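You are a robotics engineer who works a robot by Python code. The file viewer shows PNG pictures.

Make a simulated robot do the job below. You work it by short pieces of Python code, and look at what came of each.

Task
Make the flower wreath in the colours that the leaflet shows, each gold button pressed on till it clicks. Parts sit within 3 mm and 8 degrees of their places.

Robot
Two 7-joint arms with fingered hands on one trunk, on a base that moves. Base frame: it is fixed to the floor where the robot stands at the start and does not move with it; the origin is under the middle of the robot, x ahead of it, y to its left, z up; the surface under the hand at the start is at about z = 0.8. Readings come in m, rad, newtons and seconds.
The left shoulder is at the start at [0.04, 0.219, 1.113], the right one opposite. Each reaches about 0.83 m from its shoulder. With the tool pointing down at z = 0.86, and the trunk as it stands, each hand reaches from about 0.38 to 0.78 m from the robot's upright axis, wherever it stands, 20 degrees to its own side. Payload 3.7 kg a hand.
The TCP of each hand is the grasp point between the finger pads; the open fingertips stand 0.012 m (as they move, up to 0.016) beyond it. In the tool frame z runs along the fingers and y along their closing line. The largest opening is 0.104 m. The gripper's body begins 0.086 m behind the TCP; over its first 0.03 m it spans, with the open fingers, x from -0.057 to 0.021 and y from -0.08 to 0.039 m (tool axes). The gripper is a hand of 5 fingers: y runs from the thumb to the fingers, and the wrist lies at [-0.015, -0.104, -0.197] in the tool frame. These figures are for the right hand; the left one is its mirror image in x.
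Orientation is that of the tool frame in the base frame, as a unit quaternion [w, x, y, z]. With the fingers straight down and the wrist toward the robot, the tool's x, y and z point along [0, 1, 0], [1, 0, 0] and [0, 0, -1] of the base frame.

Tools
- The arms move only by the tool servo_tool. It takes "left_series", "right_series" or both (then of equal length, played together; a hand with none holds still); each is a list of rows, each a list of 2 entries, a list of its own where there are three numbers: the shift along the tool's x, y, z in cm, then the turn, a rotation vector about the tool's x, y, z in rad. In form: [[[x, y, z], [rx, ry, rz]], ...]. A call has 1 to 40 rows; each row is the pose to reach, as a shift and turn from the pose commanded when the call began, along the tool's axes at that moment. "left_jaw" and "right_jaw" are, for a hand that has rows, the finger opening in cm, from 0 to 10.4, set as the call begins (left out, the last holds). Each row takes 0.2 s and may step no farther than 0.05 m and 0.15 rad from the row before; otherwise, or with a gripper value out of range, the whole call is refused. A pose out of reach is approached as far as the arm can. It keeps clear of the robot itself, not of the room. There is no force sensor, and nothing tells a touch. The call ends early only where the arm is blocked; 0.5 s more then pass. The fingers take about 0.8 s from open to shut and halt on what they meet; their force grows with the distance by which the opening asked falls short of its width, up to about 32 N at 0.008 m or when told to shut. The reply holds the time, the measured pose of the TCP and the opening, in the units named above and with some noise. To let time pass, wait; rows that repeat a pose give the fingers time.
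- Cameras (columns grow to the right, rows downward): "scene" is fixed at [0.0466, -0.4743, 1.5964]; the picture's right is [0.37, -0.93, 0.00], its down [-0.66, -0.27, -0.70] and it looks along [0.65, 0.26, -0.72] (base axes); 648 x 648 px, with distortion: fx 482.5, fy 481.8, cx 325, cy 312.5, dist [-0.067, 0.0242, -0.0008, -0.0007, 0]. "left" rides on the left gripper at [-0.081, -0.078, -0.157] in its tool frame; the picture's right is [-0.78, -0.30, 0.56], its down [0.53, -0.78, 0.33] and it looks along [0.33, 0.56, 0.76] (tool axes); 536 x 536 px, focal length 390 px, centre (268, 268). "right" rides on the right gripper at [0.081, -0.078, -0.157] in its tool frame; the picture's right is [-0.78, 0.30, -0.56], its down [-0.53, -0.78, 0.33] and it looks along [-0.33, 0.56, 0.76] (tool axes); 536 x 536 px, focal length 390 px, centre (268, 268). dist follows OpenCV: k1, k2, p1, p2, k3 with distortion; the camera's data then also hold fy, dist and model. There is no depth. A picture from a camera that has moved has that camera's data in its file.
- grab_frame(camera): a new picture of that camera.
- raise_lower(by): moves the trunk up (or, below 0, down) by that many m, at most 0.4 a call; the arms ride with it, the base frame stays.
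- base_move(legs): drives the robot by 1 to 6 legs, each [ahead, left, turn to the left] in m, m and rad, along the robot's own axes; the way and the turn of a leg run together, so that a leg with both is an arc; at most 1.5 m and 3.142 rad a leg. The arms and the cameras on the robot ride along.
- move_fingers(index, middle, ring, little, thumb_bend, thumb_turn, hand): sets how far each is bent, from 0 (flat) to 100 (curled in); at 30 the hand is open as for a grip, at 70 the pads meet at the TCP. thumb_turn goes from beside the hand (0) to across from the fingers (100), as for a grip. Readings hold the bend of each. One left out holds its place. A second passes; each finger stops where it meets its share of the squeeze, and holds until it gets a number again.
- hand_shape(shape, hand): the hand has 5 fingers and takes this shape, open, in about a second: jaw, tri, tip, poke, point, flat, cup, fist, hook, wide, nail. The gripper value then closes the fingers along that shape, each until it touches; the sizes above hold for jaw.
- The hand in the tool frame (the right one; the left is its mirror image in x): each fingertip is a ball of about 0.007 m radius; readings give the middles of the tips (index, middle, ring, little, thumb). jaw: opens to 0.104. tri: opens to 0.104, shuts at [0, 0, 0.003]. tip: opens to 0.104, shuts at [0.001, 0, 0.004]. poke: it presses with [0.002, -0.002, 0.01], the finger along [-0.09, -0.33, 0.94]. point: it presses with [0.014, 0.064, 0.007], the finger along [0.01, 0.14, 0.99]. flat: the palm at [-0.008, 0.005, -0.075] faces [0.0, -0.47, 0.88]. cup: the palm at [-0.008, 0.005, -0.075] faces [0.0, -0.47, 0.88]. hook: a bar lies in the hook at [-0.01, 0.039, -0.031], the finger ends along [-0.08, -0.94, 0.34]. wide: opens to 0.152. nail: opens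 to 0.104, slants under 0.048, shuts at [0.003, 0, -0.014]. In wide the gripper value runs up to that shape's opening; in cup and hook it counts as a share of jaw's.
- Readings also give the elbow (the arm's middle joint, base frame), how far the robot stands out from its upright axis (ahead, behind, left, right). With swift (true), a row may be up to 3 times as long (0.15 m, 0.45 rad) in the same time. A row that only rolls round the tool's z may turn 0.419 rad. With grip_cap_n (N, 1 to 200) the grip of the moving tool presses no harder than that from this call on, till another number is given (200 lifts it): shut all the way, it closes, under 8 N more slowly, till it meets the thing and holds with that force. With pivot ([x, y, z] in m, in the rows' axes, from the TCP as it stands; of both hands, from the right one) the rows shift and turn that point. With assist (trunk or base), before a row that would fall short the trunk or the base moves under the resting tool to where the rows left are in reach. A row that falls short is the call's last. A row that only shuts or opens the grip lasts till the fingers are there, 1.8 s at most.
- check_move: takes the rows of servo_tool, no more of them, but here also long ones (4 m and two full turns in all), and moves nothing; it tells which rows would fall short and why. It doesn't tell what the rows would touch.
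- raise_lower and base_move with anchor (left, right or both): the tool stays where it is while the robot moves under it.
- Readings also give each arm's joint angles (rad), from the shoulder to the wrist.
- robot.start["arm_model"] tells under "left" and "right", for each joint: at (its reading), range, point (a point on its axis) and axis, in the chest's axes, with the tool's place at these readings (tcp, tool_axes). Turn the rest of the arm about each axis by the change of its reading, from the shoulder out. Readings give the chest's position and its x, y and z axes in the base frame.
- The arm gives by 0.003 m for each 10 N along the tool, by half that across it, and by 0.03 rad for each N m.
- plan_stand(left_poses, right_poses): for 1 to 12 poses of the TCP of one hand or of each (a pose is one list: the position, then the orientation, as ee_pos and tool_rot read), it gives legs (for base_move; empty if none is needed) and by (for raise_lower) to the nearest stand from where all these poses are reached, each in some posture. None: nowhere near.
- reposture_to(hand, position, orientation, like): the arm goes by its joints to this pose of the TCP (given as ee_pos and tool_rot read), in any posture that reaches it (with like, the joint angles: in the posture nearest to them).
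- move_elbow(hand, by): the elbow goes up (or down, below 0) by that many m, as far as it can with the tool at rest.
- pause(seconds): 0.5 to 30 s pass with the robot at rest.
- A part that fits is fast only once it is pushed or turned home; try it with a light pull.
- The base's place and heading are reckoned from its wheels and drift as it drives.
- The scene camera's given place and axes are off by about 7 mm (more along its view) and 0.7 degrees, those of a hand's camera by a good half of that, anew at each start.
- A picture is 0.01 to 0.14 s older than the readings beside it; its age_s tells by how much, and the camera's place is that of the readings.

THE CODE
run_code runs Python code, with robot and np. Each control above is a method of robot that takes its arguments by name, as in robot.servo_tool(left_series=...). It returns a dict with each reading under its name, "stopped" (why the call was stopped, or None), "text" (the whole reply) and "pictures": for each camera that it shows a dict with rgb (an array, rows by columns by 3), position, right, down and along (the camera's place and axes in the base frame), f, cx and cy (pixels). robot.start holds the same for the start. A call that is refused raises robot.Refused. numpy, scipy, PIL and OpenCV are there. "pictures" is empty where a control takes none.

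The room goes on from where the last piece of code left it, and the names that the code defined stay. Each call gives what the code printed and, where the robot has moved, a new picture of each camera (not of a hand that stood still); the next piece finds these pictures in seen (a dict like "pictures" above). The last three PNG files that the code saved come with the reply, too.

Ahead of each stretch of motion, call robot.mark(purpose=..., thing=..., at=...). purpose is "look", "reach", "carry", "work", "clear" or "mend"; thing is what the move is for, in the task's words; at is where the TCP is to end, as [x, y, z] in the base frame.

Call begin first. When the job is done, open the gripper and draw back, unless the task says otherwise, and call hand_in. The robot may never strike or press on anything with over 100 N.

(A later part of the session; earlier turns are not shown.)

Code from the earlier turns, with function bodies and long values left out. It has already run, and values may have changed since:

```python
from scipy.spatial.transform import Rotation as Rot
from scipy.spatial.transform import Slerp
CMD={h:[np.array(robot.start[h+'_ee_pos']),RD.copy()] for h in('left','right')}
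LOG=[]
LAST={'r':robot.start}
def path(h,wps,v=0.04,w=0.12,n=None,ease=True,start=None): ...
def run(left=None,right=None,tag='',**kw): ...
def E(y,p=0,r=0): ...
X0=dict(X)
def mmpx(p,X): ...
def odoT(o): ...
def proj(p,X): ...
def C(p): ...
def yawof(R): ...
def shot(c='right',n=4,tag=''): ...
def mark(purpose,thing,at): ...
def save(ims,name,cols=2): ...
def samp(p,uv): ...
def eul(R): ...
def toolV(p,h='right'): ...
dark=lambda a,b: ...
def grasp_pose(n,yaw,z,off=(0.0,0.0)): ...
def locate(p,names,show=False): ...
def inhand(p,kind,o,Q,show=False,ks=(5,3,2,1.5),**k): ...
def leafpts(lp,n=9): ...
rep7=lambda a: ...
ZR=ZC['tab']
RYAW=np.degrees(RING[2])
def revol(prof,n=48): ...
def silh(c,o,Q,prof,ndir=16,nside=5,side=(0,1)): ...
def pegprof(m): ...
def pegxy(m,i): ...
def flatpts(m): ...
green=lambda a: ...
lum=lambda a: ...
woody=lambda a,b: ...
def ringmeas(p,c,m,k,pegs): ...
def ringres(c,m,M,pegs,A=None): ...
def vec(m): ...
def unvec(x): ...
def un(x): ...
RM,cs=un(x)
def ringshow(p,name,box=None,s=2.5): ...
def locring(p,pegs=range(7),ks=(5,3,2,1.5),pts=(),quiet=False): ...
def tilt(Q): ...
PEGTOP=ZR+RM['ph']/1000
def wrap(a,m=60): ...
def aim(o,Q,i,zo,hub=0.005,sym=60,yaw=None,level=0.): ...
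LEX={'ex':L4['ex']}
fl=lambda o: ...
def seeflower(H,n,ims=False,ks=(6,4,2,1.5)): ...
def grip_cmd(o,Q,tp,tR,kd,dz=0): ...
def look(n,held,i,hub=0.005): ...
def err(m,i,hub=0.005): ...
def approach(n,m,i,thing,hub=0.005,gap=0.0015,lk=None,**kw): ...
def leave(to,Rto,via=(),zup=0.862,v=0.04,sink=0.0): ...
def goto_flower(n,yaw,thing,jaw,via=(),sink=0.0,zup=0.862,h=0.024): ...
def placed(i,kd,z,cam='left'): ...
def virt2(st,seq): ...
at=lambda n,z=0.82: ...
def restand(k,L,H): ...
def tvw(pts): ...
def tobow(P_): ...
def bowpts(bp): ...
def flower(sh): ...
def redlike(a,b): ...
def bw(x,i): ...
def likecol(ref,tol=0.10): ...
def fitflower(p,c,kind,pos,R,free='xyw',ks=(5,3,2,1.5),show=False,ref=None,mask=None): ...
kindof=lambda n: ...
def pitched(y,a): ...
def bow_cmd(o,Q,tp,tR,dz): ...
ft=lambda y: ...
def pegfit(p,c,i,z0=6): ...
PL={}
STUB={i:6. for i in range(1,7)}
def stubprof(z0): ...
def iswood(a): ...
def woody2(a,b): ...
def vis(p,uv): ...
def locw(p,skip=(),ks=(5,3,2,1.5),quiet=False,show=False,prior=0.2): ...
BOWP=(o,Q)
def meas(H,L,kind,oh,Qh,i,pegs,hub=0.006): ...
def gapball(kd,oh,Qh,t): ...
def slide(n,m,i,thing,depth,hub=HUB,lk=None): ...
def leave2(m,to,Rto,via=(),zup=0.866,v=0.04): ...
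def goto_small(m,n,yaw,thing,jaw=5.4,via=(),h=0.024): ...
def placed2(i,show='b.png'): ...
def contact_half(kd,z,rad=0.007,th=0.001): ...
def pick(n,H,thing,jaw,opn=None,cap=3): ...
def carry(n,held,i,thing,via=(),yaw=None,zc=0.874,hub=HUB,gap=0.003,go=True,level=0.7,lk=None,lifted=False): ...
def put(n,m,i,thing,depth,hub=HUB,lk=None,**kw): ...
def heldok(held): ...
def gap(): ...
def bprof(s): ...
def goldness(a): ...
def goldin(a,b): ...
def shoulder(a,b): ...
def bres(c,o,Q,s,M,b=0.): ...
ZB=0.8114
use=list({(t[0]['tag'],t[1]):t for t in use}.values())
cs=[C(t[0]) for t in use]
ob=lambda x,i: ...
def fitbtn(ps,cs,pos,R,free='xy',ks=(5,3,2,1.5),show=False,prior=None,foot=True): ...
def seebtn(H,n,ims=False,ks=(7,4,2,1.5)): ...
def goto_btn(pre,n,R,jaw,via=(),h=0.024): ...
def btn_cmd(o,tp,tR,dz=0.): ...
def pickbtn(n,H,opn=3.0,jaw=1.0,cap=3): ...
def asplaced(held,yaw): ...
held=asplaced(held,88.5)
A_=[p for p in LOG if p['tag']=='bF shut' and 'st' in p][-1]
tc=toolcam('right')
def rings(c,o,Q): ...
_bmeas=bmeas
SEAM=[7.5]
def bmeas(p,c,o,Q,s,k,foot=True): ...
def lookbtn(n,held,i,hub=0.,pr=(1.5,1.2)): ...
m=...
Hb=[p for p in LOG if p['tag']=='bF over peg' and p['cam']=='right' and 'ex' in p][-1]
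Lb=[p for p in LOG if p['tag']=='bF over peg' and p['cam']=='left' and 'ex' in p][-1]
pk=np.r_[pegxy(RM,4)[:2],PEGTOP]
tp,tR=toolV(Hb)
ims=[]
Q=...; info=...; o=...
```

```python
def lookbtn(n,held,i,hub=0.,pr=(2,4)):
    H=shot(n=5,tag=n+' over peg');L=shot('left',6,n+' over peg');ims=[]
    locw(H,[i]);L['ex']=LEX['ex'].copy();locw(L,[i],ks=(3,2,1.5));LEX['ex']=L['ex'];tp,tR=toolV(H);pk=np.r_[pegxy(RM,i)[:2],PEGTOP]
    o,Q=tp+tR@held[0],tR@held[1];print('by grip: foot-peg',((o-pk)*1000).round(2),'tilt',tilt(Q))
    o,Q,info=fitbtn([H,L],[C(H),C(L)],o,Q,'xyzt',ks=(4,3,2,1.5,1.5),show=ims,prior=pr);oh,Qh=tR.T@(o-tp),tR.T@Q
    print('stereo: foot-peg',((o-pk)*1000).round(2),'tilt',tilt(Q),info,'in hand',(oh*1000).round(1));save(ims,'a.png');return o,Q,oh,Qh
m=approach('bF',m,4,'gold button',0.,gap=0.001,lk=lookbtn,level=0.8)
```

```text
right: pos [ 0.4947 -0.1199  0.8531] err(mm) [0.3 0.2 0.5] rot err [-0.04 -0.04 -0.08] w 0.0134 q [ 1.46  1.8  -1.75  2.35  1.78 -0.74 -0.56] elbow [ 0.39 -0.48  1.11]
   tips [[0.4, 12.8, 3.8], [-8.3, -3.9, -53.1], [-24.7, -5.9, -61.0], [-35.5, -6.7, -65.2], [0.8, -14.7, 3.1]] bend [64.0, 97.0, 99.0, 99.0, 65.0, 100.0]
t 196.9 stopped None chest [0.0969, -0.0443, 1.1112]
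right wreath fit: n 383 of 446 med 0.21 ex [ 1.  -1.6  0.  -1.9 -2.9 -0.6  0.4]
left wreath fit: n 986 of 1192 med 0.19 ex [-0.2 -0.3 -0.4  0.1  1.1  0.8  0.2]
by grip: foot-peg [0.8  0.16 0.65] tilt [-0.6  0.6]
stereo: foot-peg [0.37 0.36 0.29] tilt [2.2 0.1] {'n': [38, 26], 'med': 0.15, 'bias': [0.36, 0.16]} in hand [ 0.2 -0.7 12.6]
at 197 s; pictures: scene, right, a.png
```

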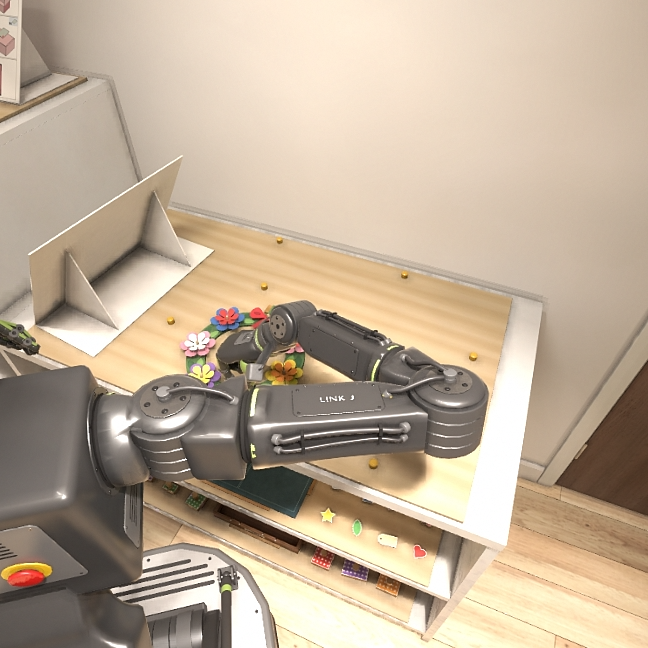

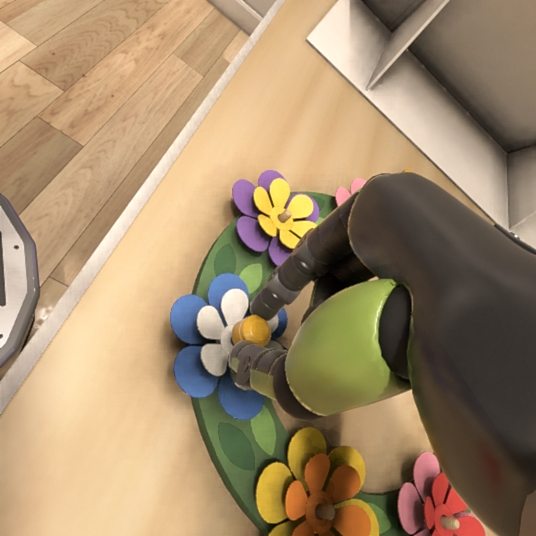

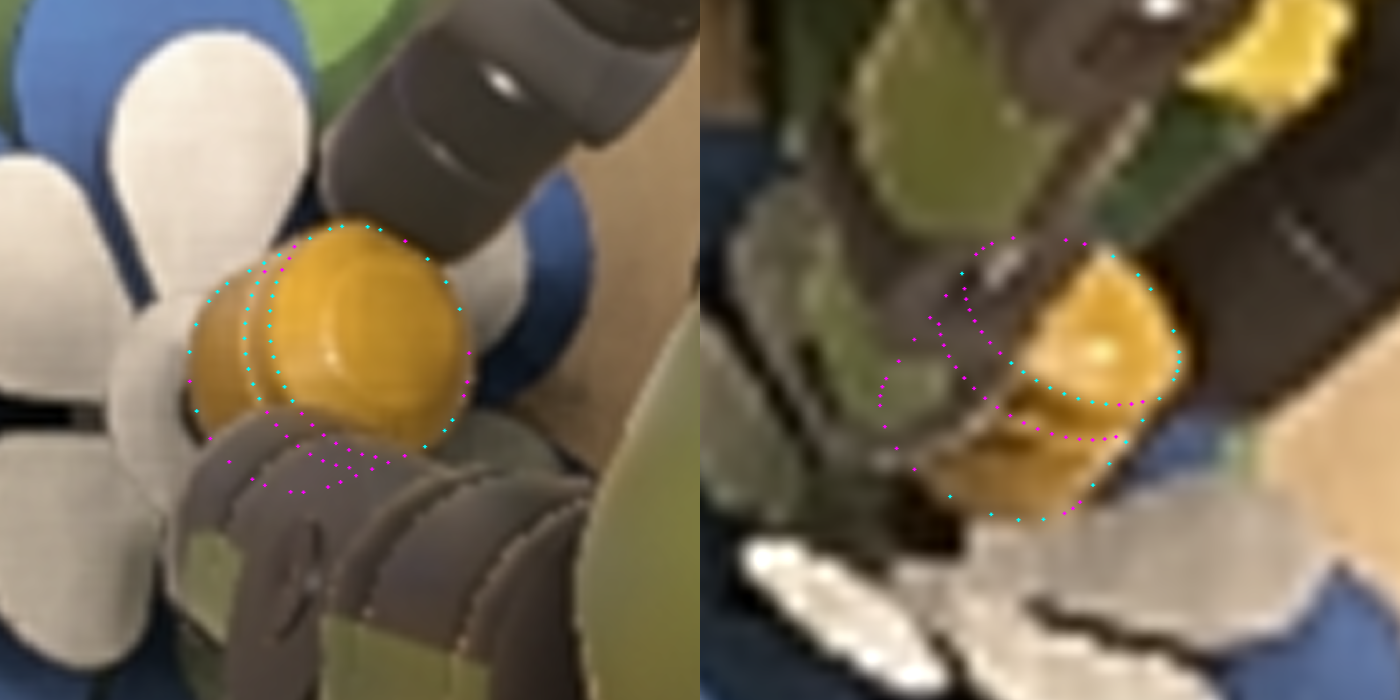

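```python
m=slide('bF',m,4,'gold button',0.0055,0.,lk=lookbtn)
```

```text
right: pos [ 0.494  -0.1191  0.8471] err(mm) [0.  1.4 0.3] rot err [-0.15 -0.15 -0.07] w 0.0133 q [ 1.44  1.8  -1.76  2.35  1.76 -0.72 -0.56] elbow [ 0.4  -0.49  1.12]
   tips [[0.4, 12.8, 3.8], [-8.3, -3.9, -53.1], [-24.7, -5.9, -61.0], [-35.5, -6.7, -65.2], [0.8, -14.7, 3.1]] bend [64.0, 97.0, 99.0, 99.0, 65.0, 100.0]
t 197.9 stopped None chest [0.0969, -0.0444, 1.1112]
right wreath fit: n 358 of 419 med 0.22 ex [-0.  -0.8 -0.5 -2.6 -2.6 -1.7  0.4]
left wreath fit: n 990 of 1179 med 0.17 ex [-0.1 -0.1 -0.4  0.4  0.9  0.8  0.2]
by grip: foot-peg [-0.31  0.54 -4.98] tilt [2.2 0.3]
stereo: foot-peg [-0.04  0.02 -5.03] tilt [1.1 1.6] {'n': [39, 24], 'med': 0.15, 'bias': [0.33, 0.11]} in hand [-0.1 -1.3 12.6]
at 198 s; pictures: scene, right, a.png
```

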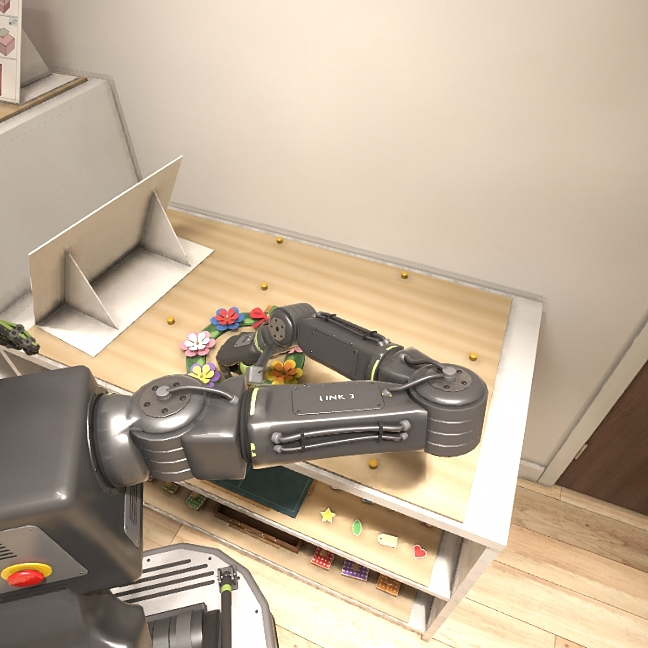

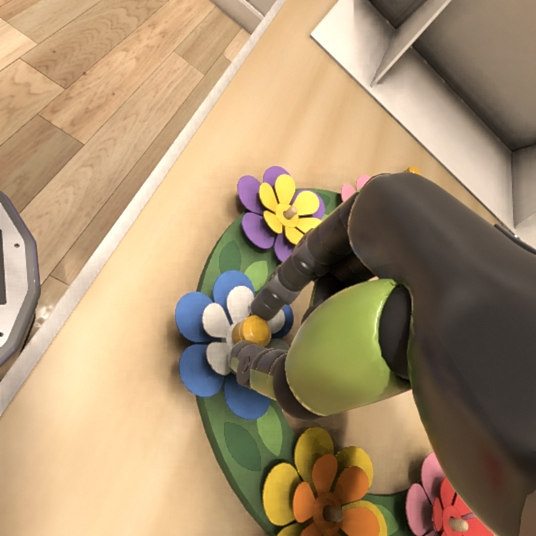

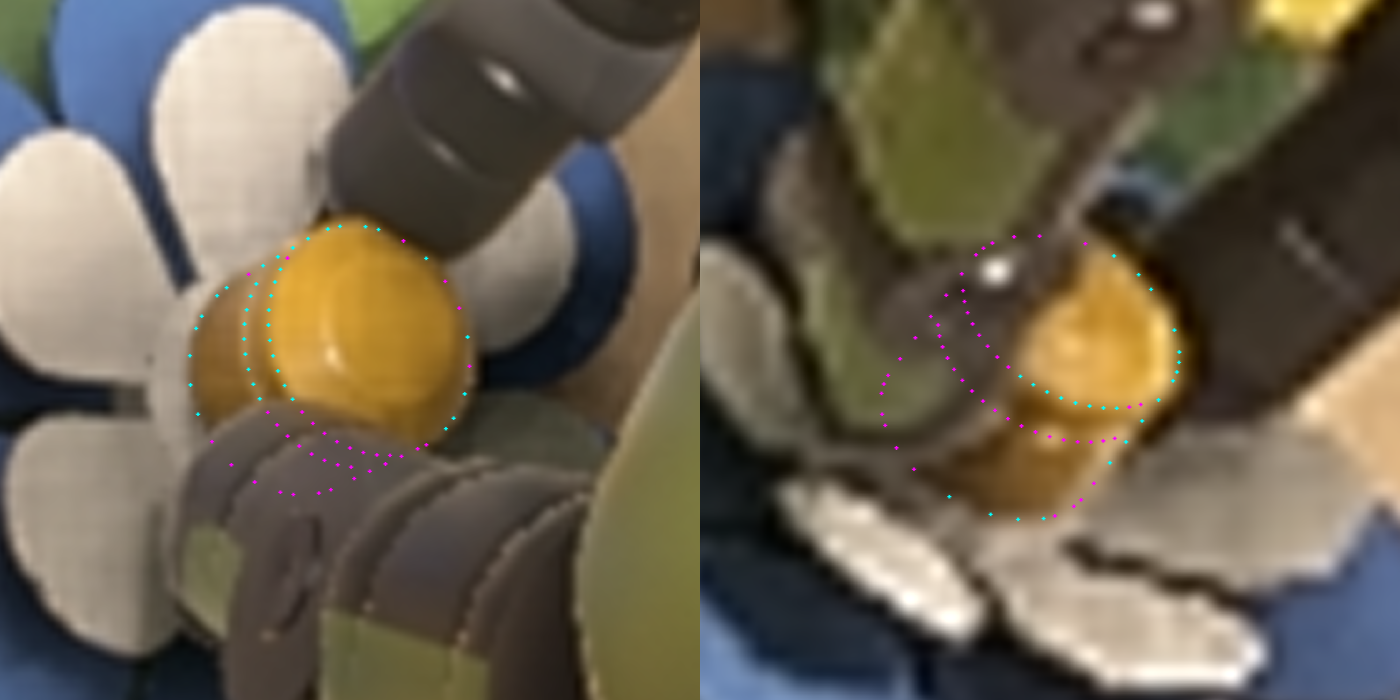

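```python
def tipw(j=0):
    return np.array(LAST['r']['right_fingertips'])[j]
def seat(i,z0=0.013,both=True,name='a.png',rt=None):
    """height of the button's foot over the ring on peg i, from the left (and right) camera"""
    L=shot('left',6,'seat');L['ex']=LEX['ex'].copy();locw(L,[i],ks=(2,1.5),quiet=True);LEX['ex']=L['ex'];ps=[L];H=None;ims=[]
    if both: H=shot(n=5,tag='seat');locw(H,[i],quiet=True);ps=[H,L]
    o,Q,info=fitbtn(ps,[C(p) for p in ps],np.r_[pegxy(RM,i)[:2],ZR+z0],np.eye(3),'z',ks=(4,3,2,1.5))
    o2,Q2,i2=fitbtn(ps,[C(p) for p in ps],o,Q,'xyzt' if both else 'z',ks=(2,1.5),show=ims,prior=(1,3));save(ims,name)
    print('peg',i,'foot z',((o[2]-ZR)*1000).round(2),info,'free',((o2-pegxy(RM,i))*1000).round(2),tilt(Q2),i2);return o2,H
p0,R0=CMD['right'];Ru=E(yawof(R0));top=np.r_[pegxy(RM,4)[:2],m[0][2]+0.0128]
Hb=[p for p in LOG if p['tag']=='bF over peg' and p['cam']=='right' and 'ex' in p][-1];off=p0-toolV(Hb)[0];print('cmd - seen',off*1000)
g=top+[0,0,0.007+0.002]-Ru@[0,0.0185,0.0035]+off
pl=[(p0+[0,0,0.0005],R0),(p0+[0,0,0.003],R0)]+path('right',[(np.r_[p0[:2]*.7+g[:2]*.3,g[2]-0.002],Ru),(g,Ru)],n=2,start=[p0+[0,0,0.003],R0])
mark('reach','gold button',g);run(right=pl,right_jaw=3.0,grip_cap_n=200)
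o,H=seat(4);tp,tR=toolV(H);print('index ball over button top',((tp+tR@tipw()-o-[0,0,.0128])*1000).round(1))
```

```text
cmd - seen [ 1.2227 -2.4474 -1.6954]
right: pos [ 0.4924 -0.1403  0.861 ] err(mm) [-0.5 -0.6  1.5] rot err [-0.12 -0.11  0.11] w 0.0312 q [ 1.45  1.87 -1.71  2.4   1.73 -0.79 -0.55] elbow [ 0.37 -0.49  1.12]
   tips [[0.3, 21.0, 4.2], [-9.2, -3.8, -47.2], [-24.5, -7.1, -54.5], [-34.9, -7.2, -62.2], [-0.4, -23.1, 3.1]] bend [58.0, 93.0, 95.0, 96.0, 58.0, 100.0]
t 200.0 stopped None chest [0.0969, -0.0442, 1.1112]
peg 4 foot z 13.55 {'n': [44, 26], 'med': 0.36, 'bias': [0.33, 0.09]} free [-0.27  0.41 13.47] [ 0.2 -0.6] {'n': [62, 27], 'med': 0.16, 'bias': [0.1, 0.02]}
index ball over button top [-0.2  1.6  9.9]
at 200 s; pictures: scene, right, a.png
```

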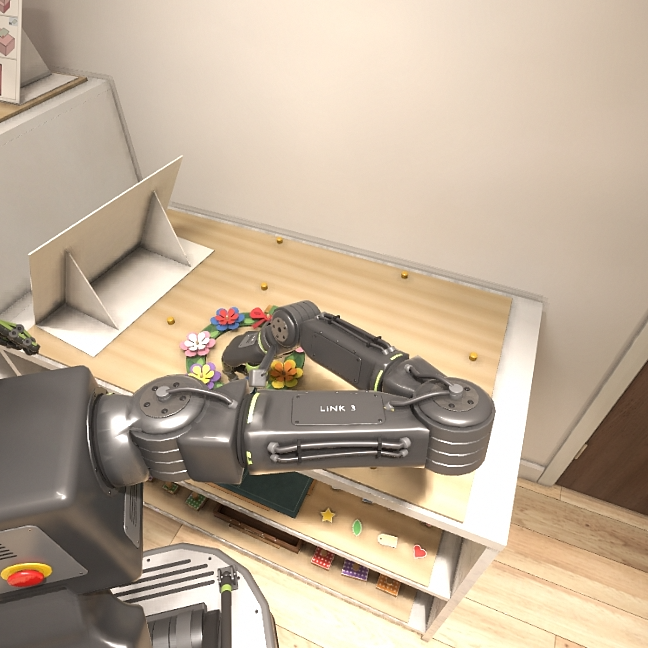

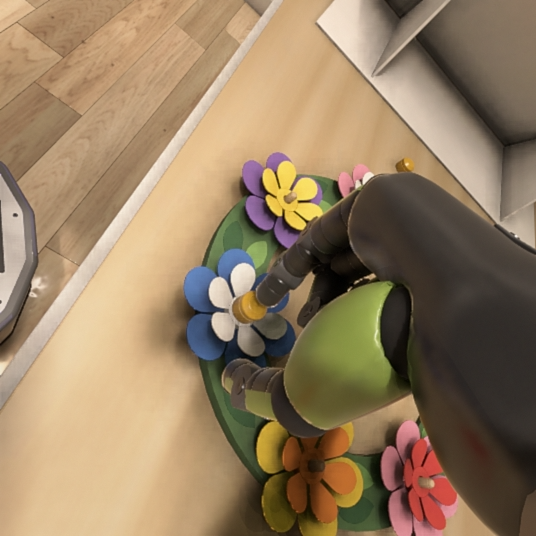

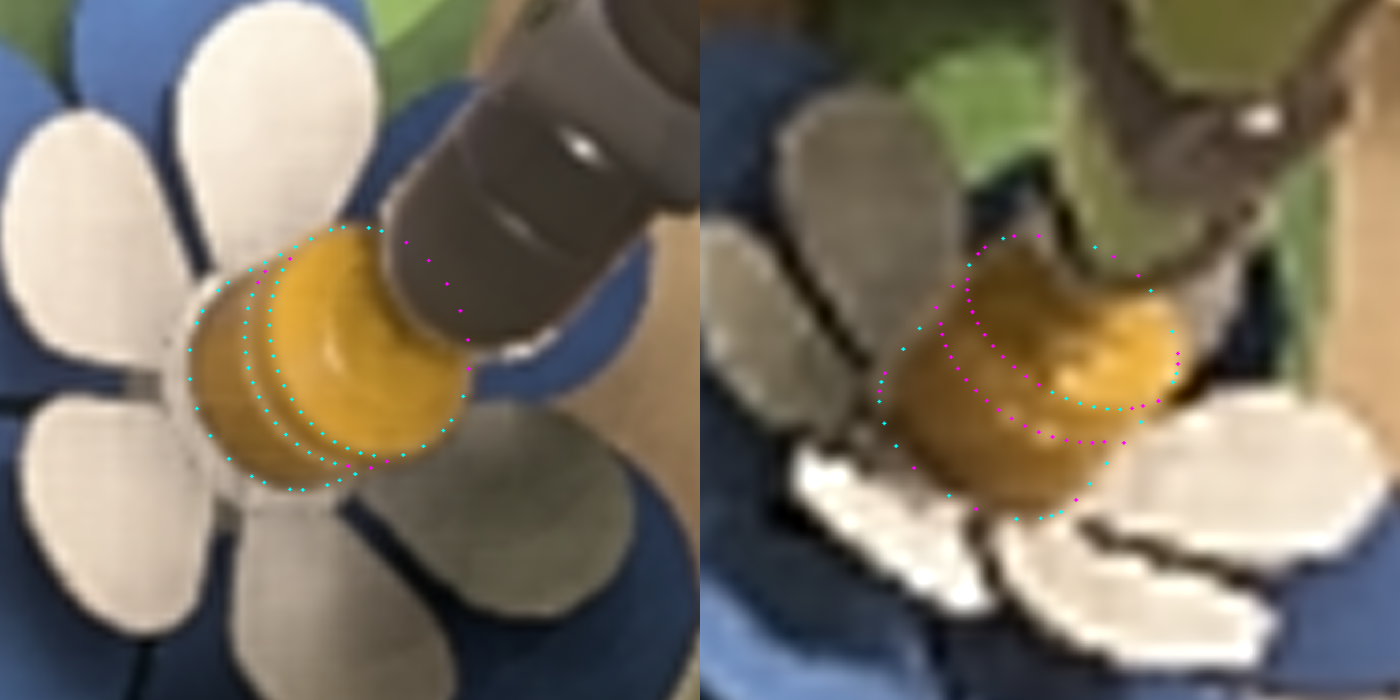

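```python
p0,R0=CMD['right'];g=p0-[0,0,0.009];mark('work','gold button',g)
r=run(right=[(p0-[0,0,0.003],R0),(p0-[0,0,0.006],R0),(g,R0)])
o,H=seat(4);tp,tR=toolV(H);print('index ball over button top',((tp+tR@tipw()-o-[0,0,.0128])*1000).round(1),'cmd - seen',((CMD['right'][0]-tp)*1000).round(1))
```

```text
right: pos [ 0.4931 -0.1373  0.8543] err(mm) [0.2 2.4 3.8] rot err [ 0.57 -0.35  0.11] w 0.0305 q [ 1.44  1.87 -1.73  2.4   1.72 -0.76 -0.56] elbow [ 0.38 -0.49  1.12]
   tips [[0.2, 20.1, 4.6], [-9.2, -3.8, -47.2], [-24.5, -7.1, -54.5], [-34.9, -7.2, -62.2], [-0.4, -23.1, 3.1]] bend [60.0, 93.0, 95.0, 96.0, 58.0, 100.0]
t 201.0 stopped None chest [0.0938, -0.0448, 1.1118]
peg 4 foot z 12.62 {'n': [52, 22], 'med': 0.28, 'bias': [0.2, 0.04]} free [ 0.07 -0.15 12.84] [-2.  1.] {'n': [60, 24], 'med': 0.17, 'bias': [0.29, 0.02]}
index ball over button top [-1.8  2.9  5.6] cmd - seen [ 2.8 -3.5 -5.9]
at 201 s; pictures: scene, right, a.png
```

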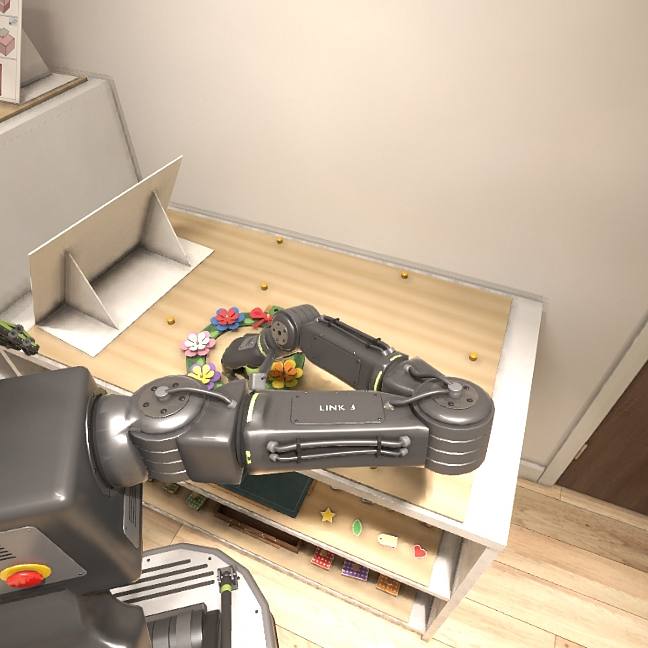

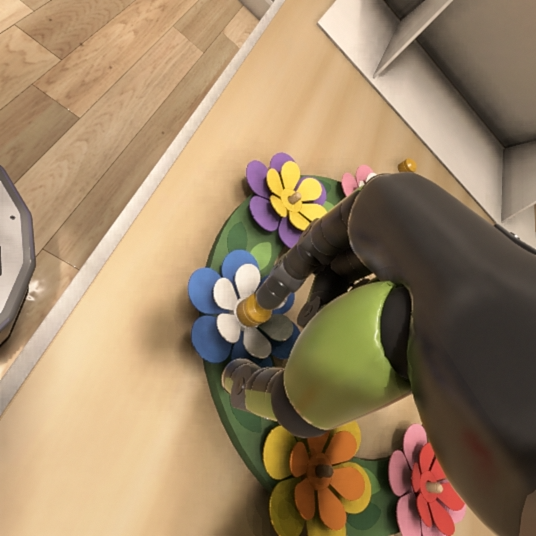

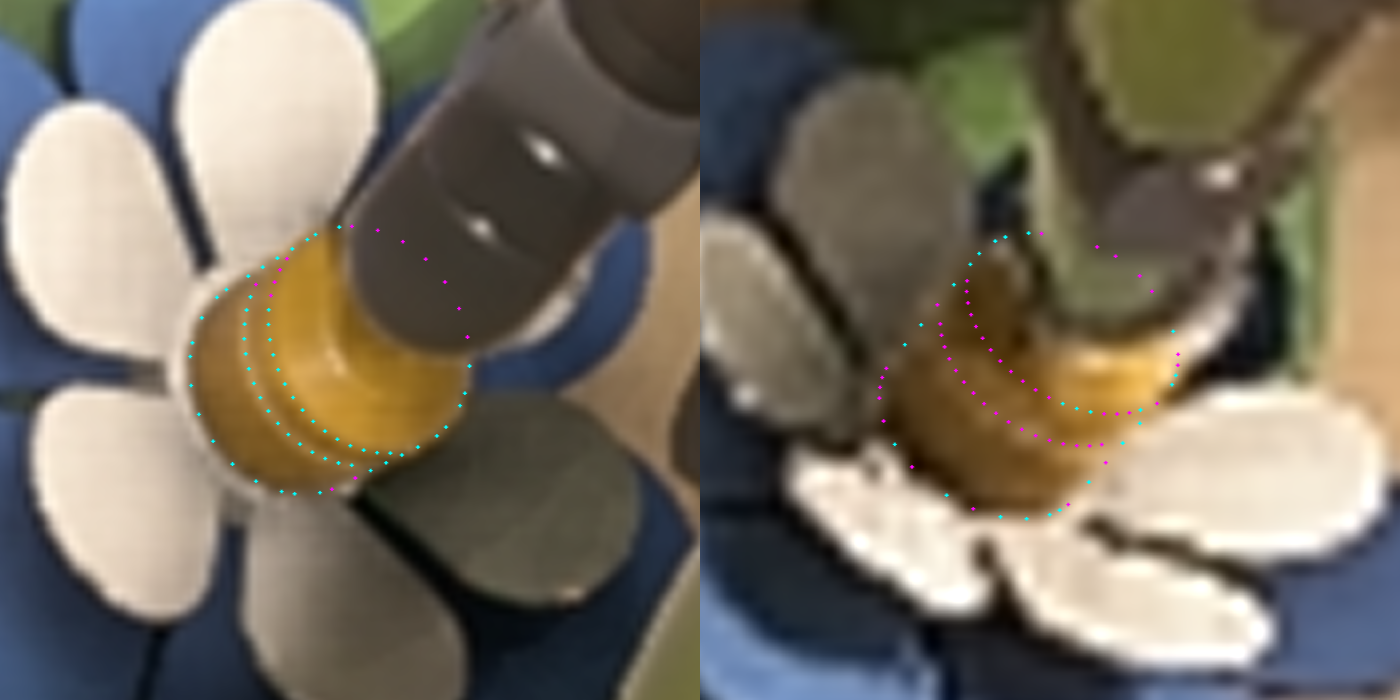

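```python
p0,R0=CMD['right'];g=p0+[0.001,-0.0015,-0.004];mark('work','gold button',g)
r=run(right=[((p0+g)/2,R0),(g,R0)])
o,H=seat(4);tp,tR=toolV(H);print('index ball over button top',((tp+tR@tipw()-o-[0,0,.0128])*1000).round(1),'cmd - seen',((CMD['right'][0]-tp)*1000).round(1))
```

```text
right: pos [ 0.4931 -0.1373  0.8546] err(mm) [-0.8  3.9  8.1] rot err [ 1.14 -0.36 -0.01] w 0.0301 q [ 1.44  1.87 -1.73  2.39  1.74 -0.75 -0.59] elbow [ 0.37 -0.49  1.12]
   tips [[1.8, 21.4, 4.4], [-9.2, -3.8, -47.2], [-24.5, -7.1, -54.5], [-34.9, -7.2, -62.2], [-0.4, -23.1, 3.1]] bend [59.0, 93.0, 95.0, 96.0, 58.0, 100.0]
t 201.9 stopped None chest [0.0935, -0.0449, 1.112]
peg 4 foot z 12.66 {'n': [46, 23], 'med': 0.35, 'bias': [0.17, 0.1]} free [ 0.12 -0.04 12.62] [-1.9  1.3] {'n': [57, 25], 'med': 0.19, 'bias': [0.26, 0.11]}
index ball over button top [-2.9  4.1  6.1] cmd - seen [ 3.3 -5.  -9.8]
at 202 s; pictures: scene, a.png
```

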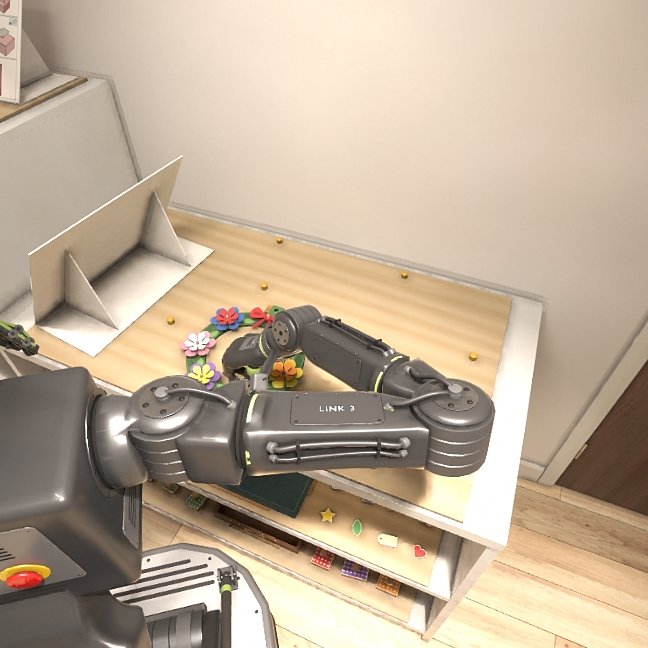

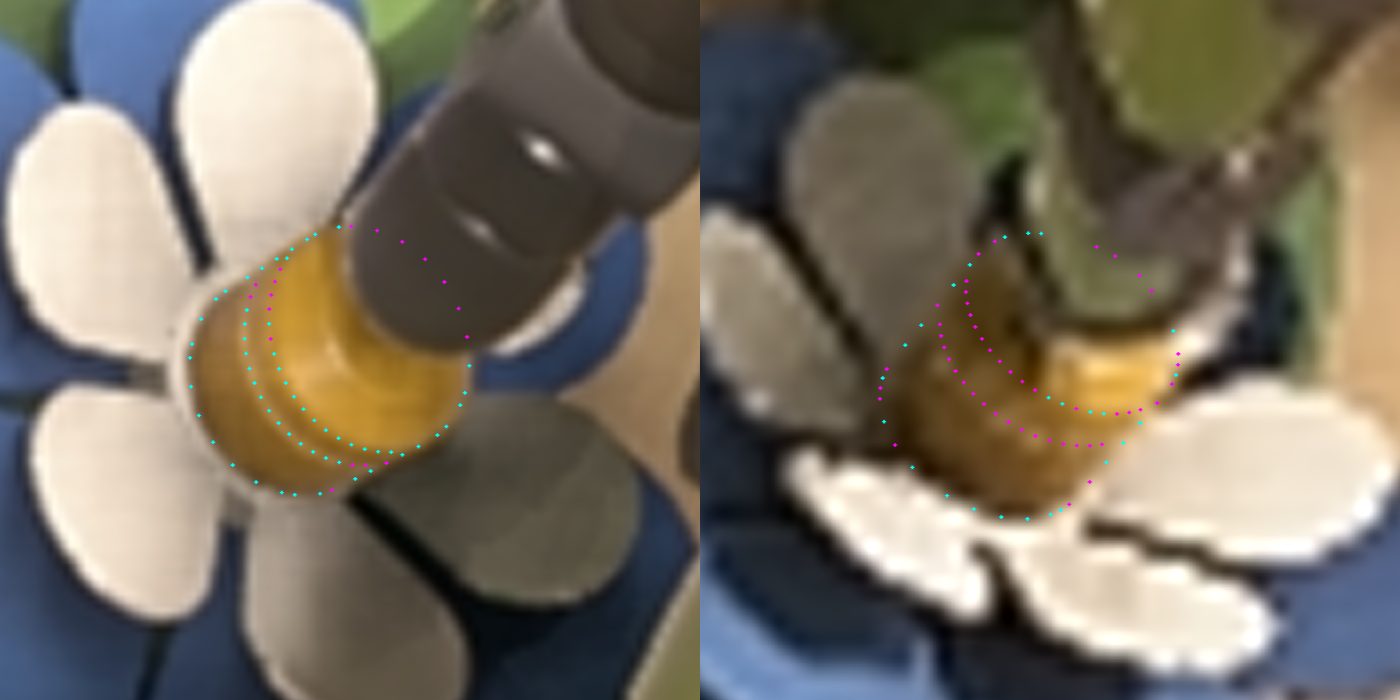

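```python
p0,R0=CMD['right'];off=np.array([0.0012,-0.0015,-0.0017]);top=np.r_[pegxy(RM,4)[:2],ZR+0.0127+0.0128]
g=top+[0,0,0.004]-R0@[0,-0.0005,0.0035]+off;mark('reach','gold button',g)
up_=p0+[0,0,0.0125]
r=run(right=[(p0+[0,0,0.007],R0),(up_,R0),(np.r_[(g[:2]*.7+p0[:2]*.3),up_[2]-0.0005],R0),(g,R0)],right_jaw=2.2)
o,H=seat(4);tp,tR=toolV(H);print('foot in tool',(tR.T@(o-tp)*1000).round(1),'cmd - seen',((CMD['right'][0]-tp)*1000).round(1))
```

```text
right: pos [ 0.4929 -0.1208  0.8528] err(mm) [-0.5 -1.   0.8] rot err [-0.12 -0.11  0.11] w 0.0187 q [ 1.42  1.79 -1.71  2.4   1.64 -0.75 -0.44] elbow [ 0.4  -0.48  1.12]
   tips [[-0.5, 17.2, 3.9], [-9.2, -3.8, -47.2], [-23.6, -6.9, -55.6], [-34.9, -7.2, -62.2], [0.7, -19.6, 3.0]] bend [61.0, 93.0, 95.0, 96.0, 63.0, 100.0]
t 203.2 stopped None chest [0.0959, -0.0454, 1.1123]
peg 4 foot z 12.4 {'n': [45, 28], 'med': 0.26, 'bias': [-0.04, 0.09]} free [ 0.11 -0.25 12.59] [-0.5 -0.2] {'n': [48, 26], 'med': 0.15, 'bias': [0.19, 0.03]}
foot in tool [-1.2 -1.3 19.7] cmd - seen [ 2.4 -2.2 -1. ]
at 203 s; pictures: scene, right, a.png
```

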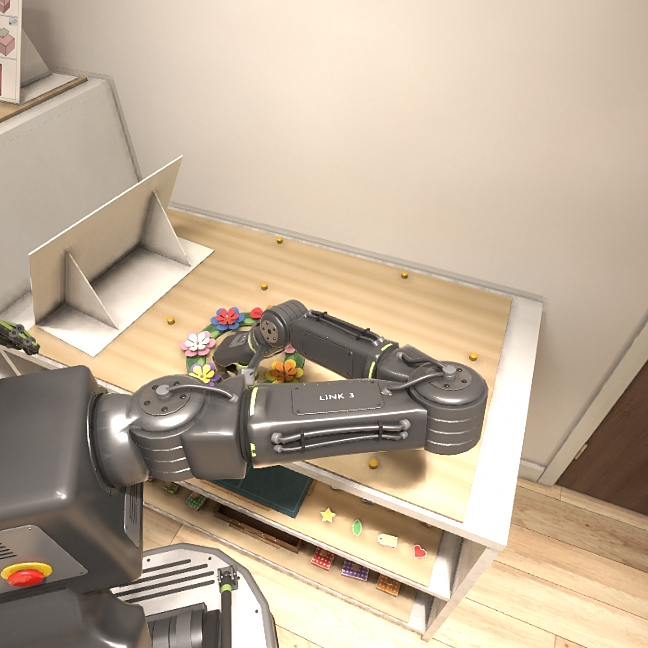

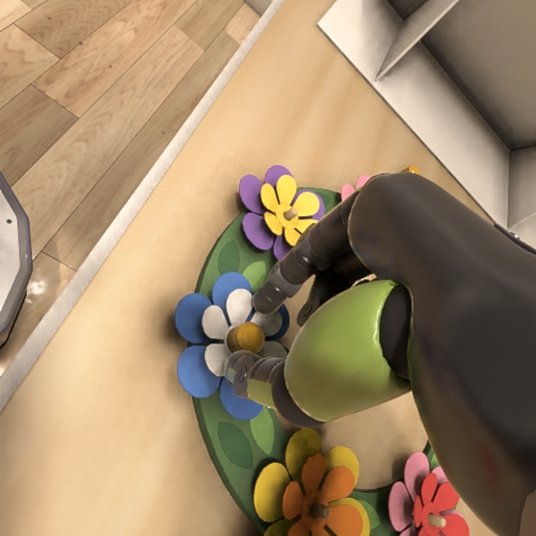

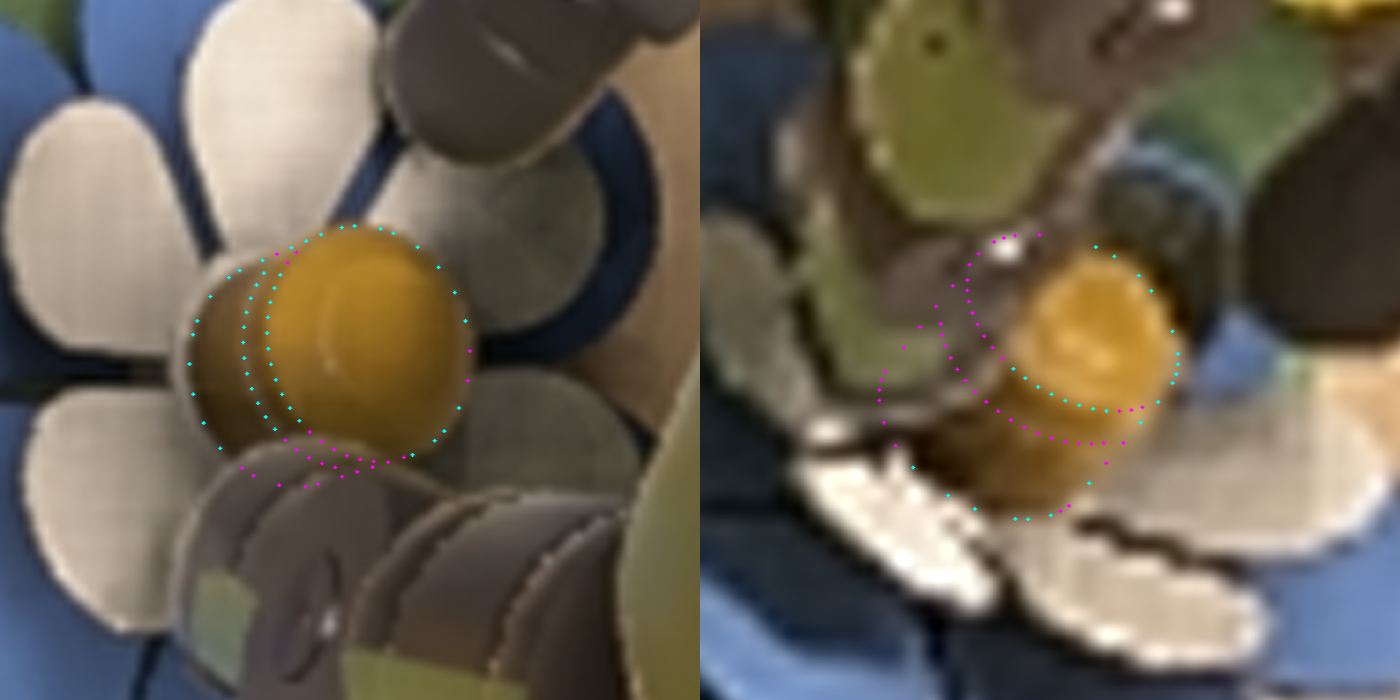

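```python
p0,R0=CMD['right'];g=p0+(o-tp)-R0@[0,-0.0008,0.0130];g[:2]=p0[:2]+(g-p0)[:2]*0.7;mark('work','gold button',g)
run(right=[((p0+g)/2,R0),(g,R0),(g,R0),(g,R0)],right_jaw=1.0,grip_cap_n=1.5)
o1,H=seat(4,name='b.png');tp,tR=toolV(H);print('foot in tool',(tR.T@(o1-tp)*1000).round(1),'gap',gap())
run(right=[(g+[0,0,0.002],R0),(g+[0,0,0.004],R0)])
o2,H=seat(4);tp2,tR=toolV(H);print('foot in tool',(tR.T@(o2-tp2)*1000).round(1),'gap',gap(),'hand rose',((tp2-tp)*1000).round(1),H['ex']*1000,LEX['ex']*1000)
```

```text
right: pos [ 0.4935 -0.1198  0.8475] err(mm) [-0.9  0.4  2.2] rot err [-0.12 -0.23  0.11] w 0.0114 q [ 1.4   1.78 -1.72  2.4   1.63 -0.73 -0.44] elbow [ 0.39 -0.48  1.12]
   tips [[1.1, 11.9, 3.8], [-8.3, -4.9, -49.5], [-24.8, -7.0, -57.4], [-35.5, -7.3, -64.2], [1.5, -15.4, 2.6]] bend [65.0, 95.0, 96.0, 97.0, 66.0, 100.0]
t 204.5 stopped None chest [0.096, -0.0443, 1.1116]
peg 4 foot z 12.66 {'n': [32, 25], 'med': 0.22, 'bias': [0.06, 0.28]} free [ 0.23 -0.21 12.61] [-0.8 -0.5] {'n': [37, 25], 'med': 0.14, 'bias': [0.39, 0.24]}
foot in tool [-0.9 -1.5 14.7] gap 27.3
right: pos [ 0.4937 -0.1197  0.8496] err(mm) [-0.7  0.5  0.3] rot err [-0.12 -0.23  0.11] w 0.0113 q [ 1.41  1.79 -1.71  2.4   1.64 -0.74 -0.45] elbow [ 0.4  -0.48  1.12]
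   tips [[1.1, 11.9, 3.8], [-8.3, -4.9, -49.5], [-25.5, -8.2, -58.4], [-35.5, -7.3, -64.2], [-0.6, -13.6, 3.3]] bend [66.0, 95.0, 97.0, 98.0, 65.0, 100.0]
t 205.3 stopped None chest [0.0965, -0.0443, 1.1115]
peg 4 foot z 12.51 {'n': [29, 18], 'med': 0.25, 'bias': [0.05, 0.02]} free [ 0.31 -0.16 12.51] [-0.9 -0.8] {'n': [33, 19], 'med': 0.18, 'bias': [0.43, 0.08]}
foot in tool [-0.9 -1.  17.3] gap 25.500000000000004 hand rose [ 0.  -0.4  2.5] [ 1.0857 -1.4501  0.0283 -1.7161  1.4456 -1.3388] [-0.8484  0.5174 -1.1632 -1.8089  1.0415  1.8443]
at 205 s; pictures: scene, right, b.png, a.png
```

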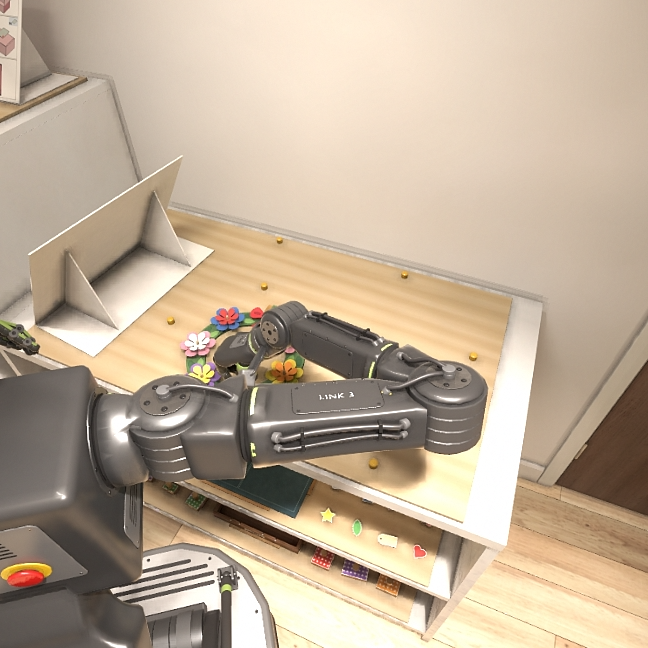

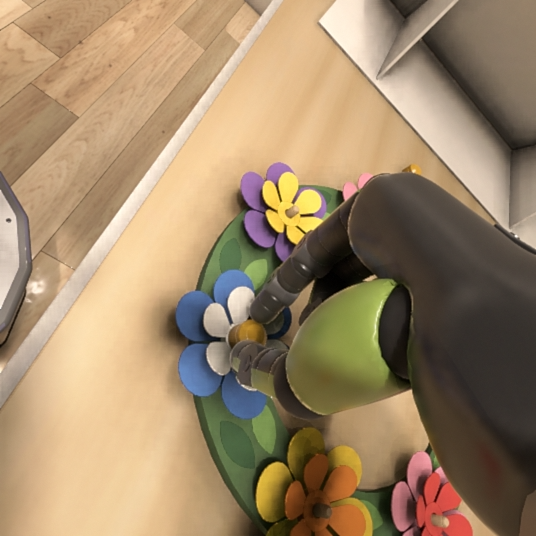

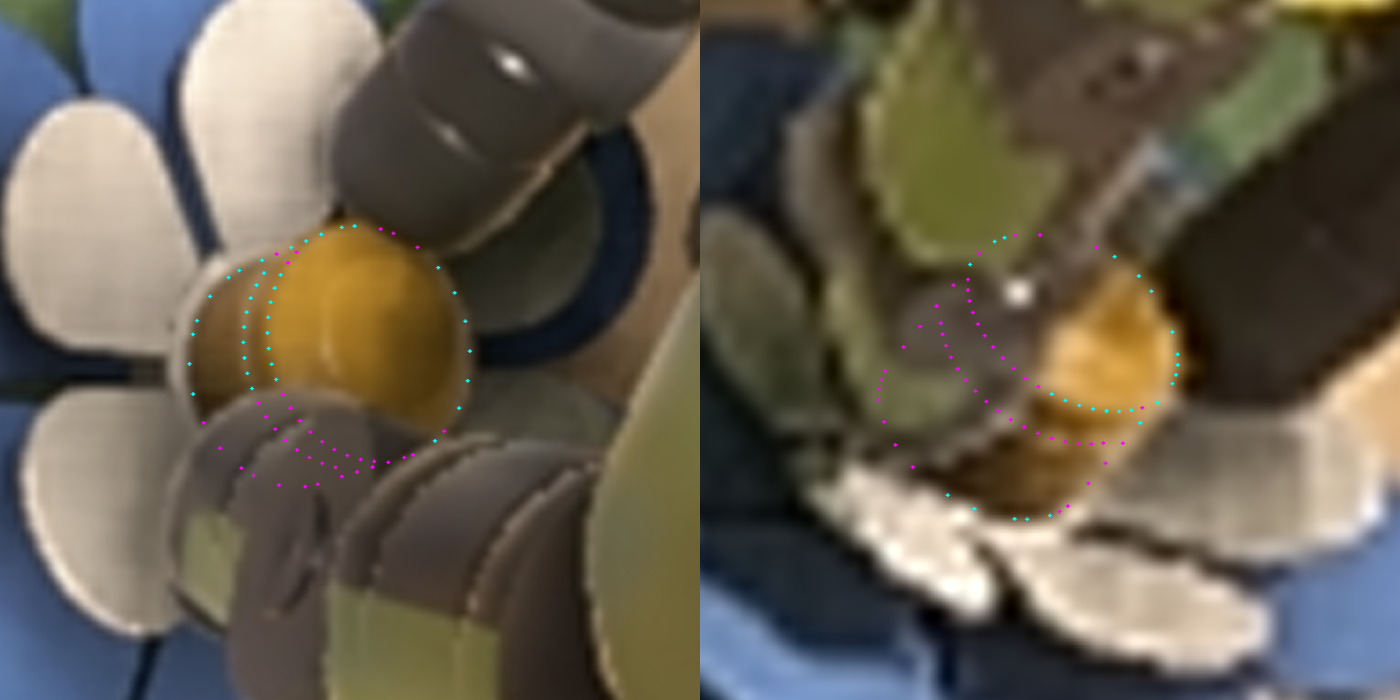

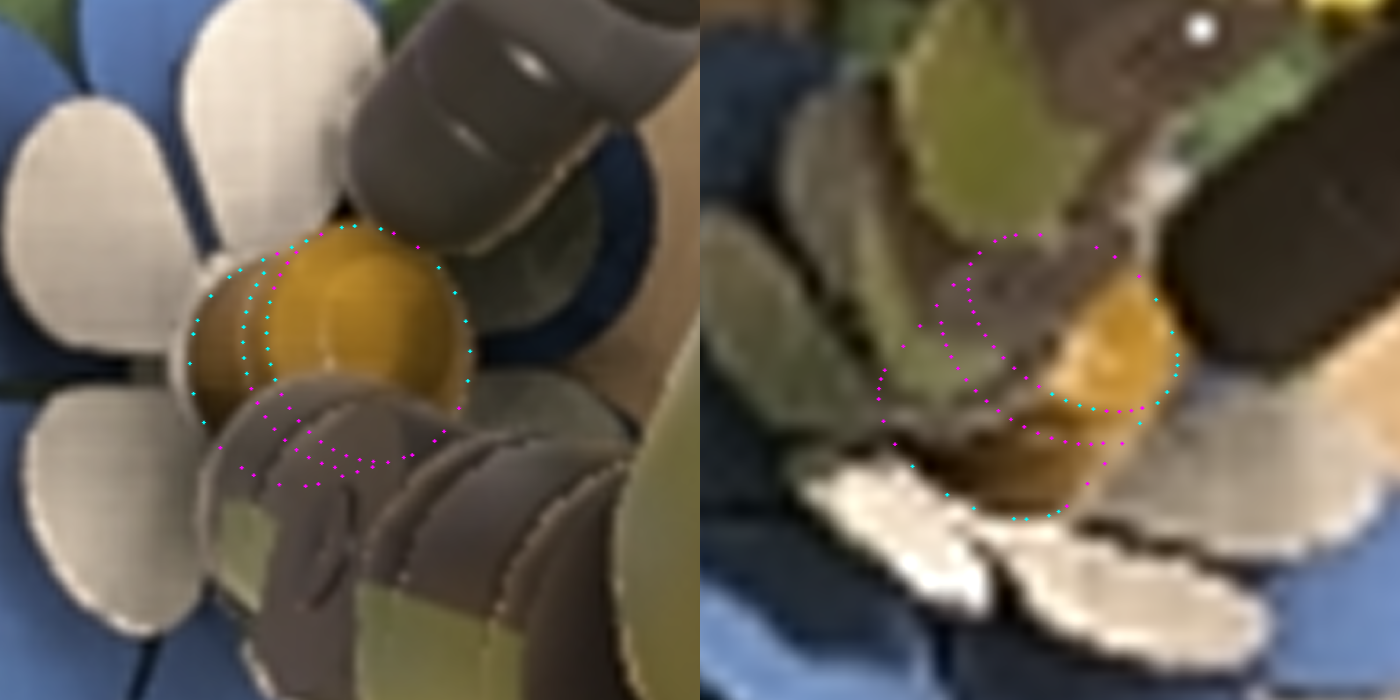

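```python
DONE={4:'bF'};STUB.pop(4)
def leave3(to,Rto,via=(),zup=0.872,v=0.04):
    p0,R0=CMD['right'];d=(to-p0)*[1,1,0];d/=np.linalg.norm(d);a=[(p0+[0,0,0.004],R0)]
    return a+path('right',[(np.r_[(p0+d*0.006)[:2],zup-0.006],R0),(np.r_[(p0+d*0.03)[:2],zup],None if via else Slerp([0,1],Rot.from_matrix([R0,Rto]))(0.12).as_matrix())]+list(via)+[(np.r_[(to-d*0.04)[:2],max(to[2]+0.016,zup-0.004)],Rto),(to,Rto)],v=v,start=list(a[-1]))
H=goto_btn(leave3,'bG',E(85),3.0)
ims=[];print(seebtn(H,'bG',ims)[0]);o,_=seat(4,0.0126,both=False,name='b.png');save(ims,'a.png',1)
def yaws(L=None):
    L=L or shot('left',6,'yaws');L['ex']=LEX['ex'].copy();locw(L,ks=(2,1.5),quiet=True);c=C(L);out=[]
    for i in range(1,7):
        row=[]
        for j,(kd,o,Q) in enumerate(PL[i]):
            t=np.arange(6)*np.pi/3;rr,zz=(.033,.005) if kd=='big' else (.02,.005)
            o2,Q2,info=fitflower(L,c,kd,o,Q,'xyw',ks=(3,2,1.5),mask='nohole',ref=np.median(samp(L,proj(c,o+np.c_[rr*np.cos(t),rr*np.sin(t),np.full(6,zz)]@Q.T)[None])[0],0))
            row.append((float(wrap(eul(Q2)[0]-RYAW).round(1)),info['n']))
            if info['n']>55: PL[i][j]=(kd,o2,Q2)
        out.append((i,row))
    o,Q,info=fitflower(L,c,'bow',*BOWP,'zw',ks=(3,2,1.5),mask='nohole');print(out,'bow',wrap(eul(Q)[0]-RYAW-180,360).round(1),((o[2]-ZR)*1000).round(1),info['n'])
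yaws()
```

```text
9 every row is in reach
right: pos [ 0.4473 -0.4018  0.8452] err(mm) [-1.1 -0.3 -2.2] rot err [-0.01 -0.23  0.17] w 0.0303 q [ 1.58  2.52 -1.81  1.97  2.13 -1.3  -1.58] elbow [ 0.17 -0.51  1.11]
   tips [[0.6, 21.1, 4.3], [-9.7, -3.8, -46.9], [-25.1, -7.0, -56.3], [-36.2, -7.9, -62.2], [-0.4, -22.3, 3.4]] bend [58.0, 93.0, 95.0, 96.0, 59.0, 100.0]
t 208.3 stopped None chest [0.0942, -0.0463, 1.1134]
right wreath fit: n 790 of 1037 med 0.27 ex [-1.  -4.3 -0.3 -3.1  1.2  0.9  0.3]
bG moved [-2.   0.8] {'n': [59], 'med': 0.13, 'bias': [0.2]} in tool [-2.4 -1.7 34.8]
True
peg 4 foot z 12.49 {'n': [48], 'med': 0.12, 'bias': [0.11]} free [ 0.    0.   12.49] [0. 0.] {'n': [48], 'med': 0.12, 'bias': [0.11]}
[(1, [(1.6, 70), (1.0, 87)]), (2, [(0.2, 83), (5.0, 86)]), (3, [(-0.9, 76), (1.4, 85)]), (4, [(-0.7, 74), (0.5, 88)]), (5, [(-0.1, 78), (1.3, 74)]), (6, [(0.2, 72), (1.9, 82)])] bow 0.1 11.9 80
at 208 s; pictures: scene, right, b.png, a.png
```

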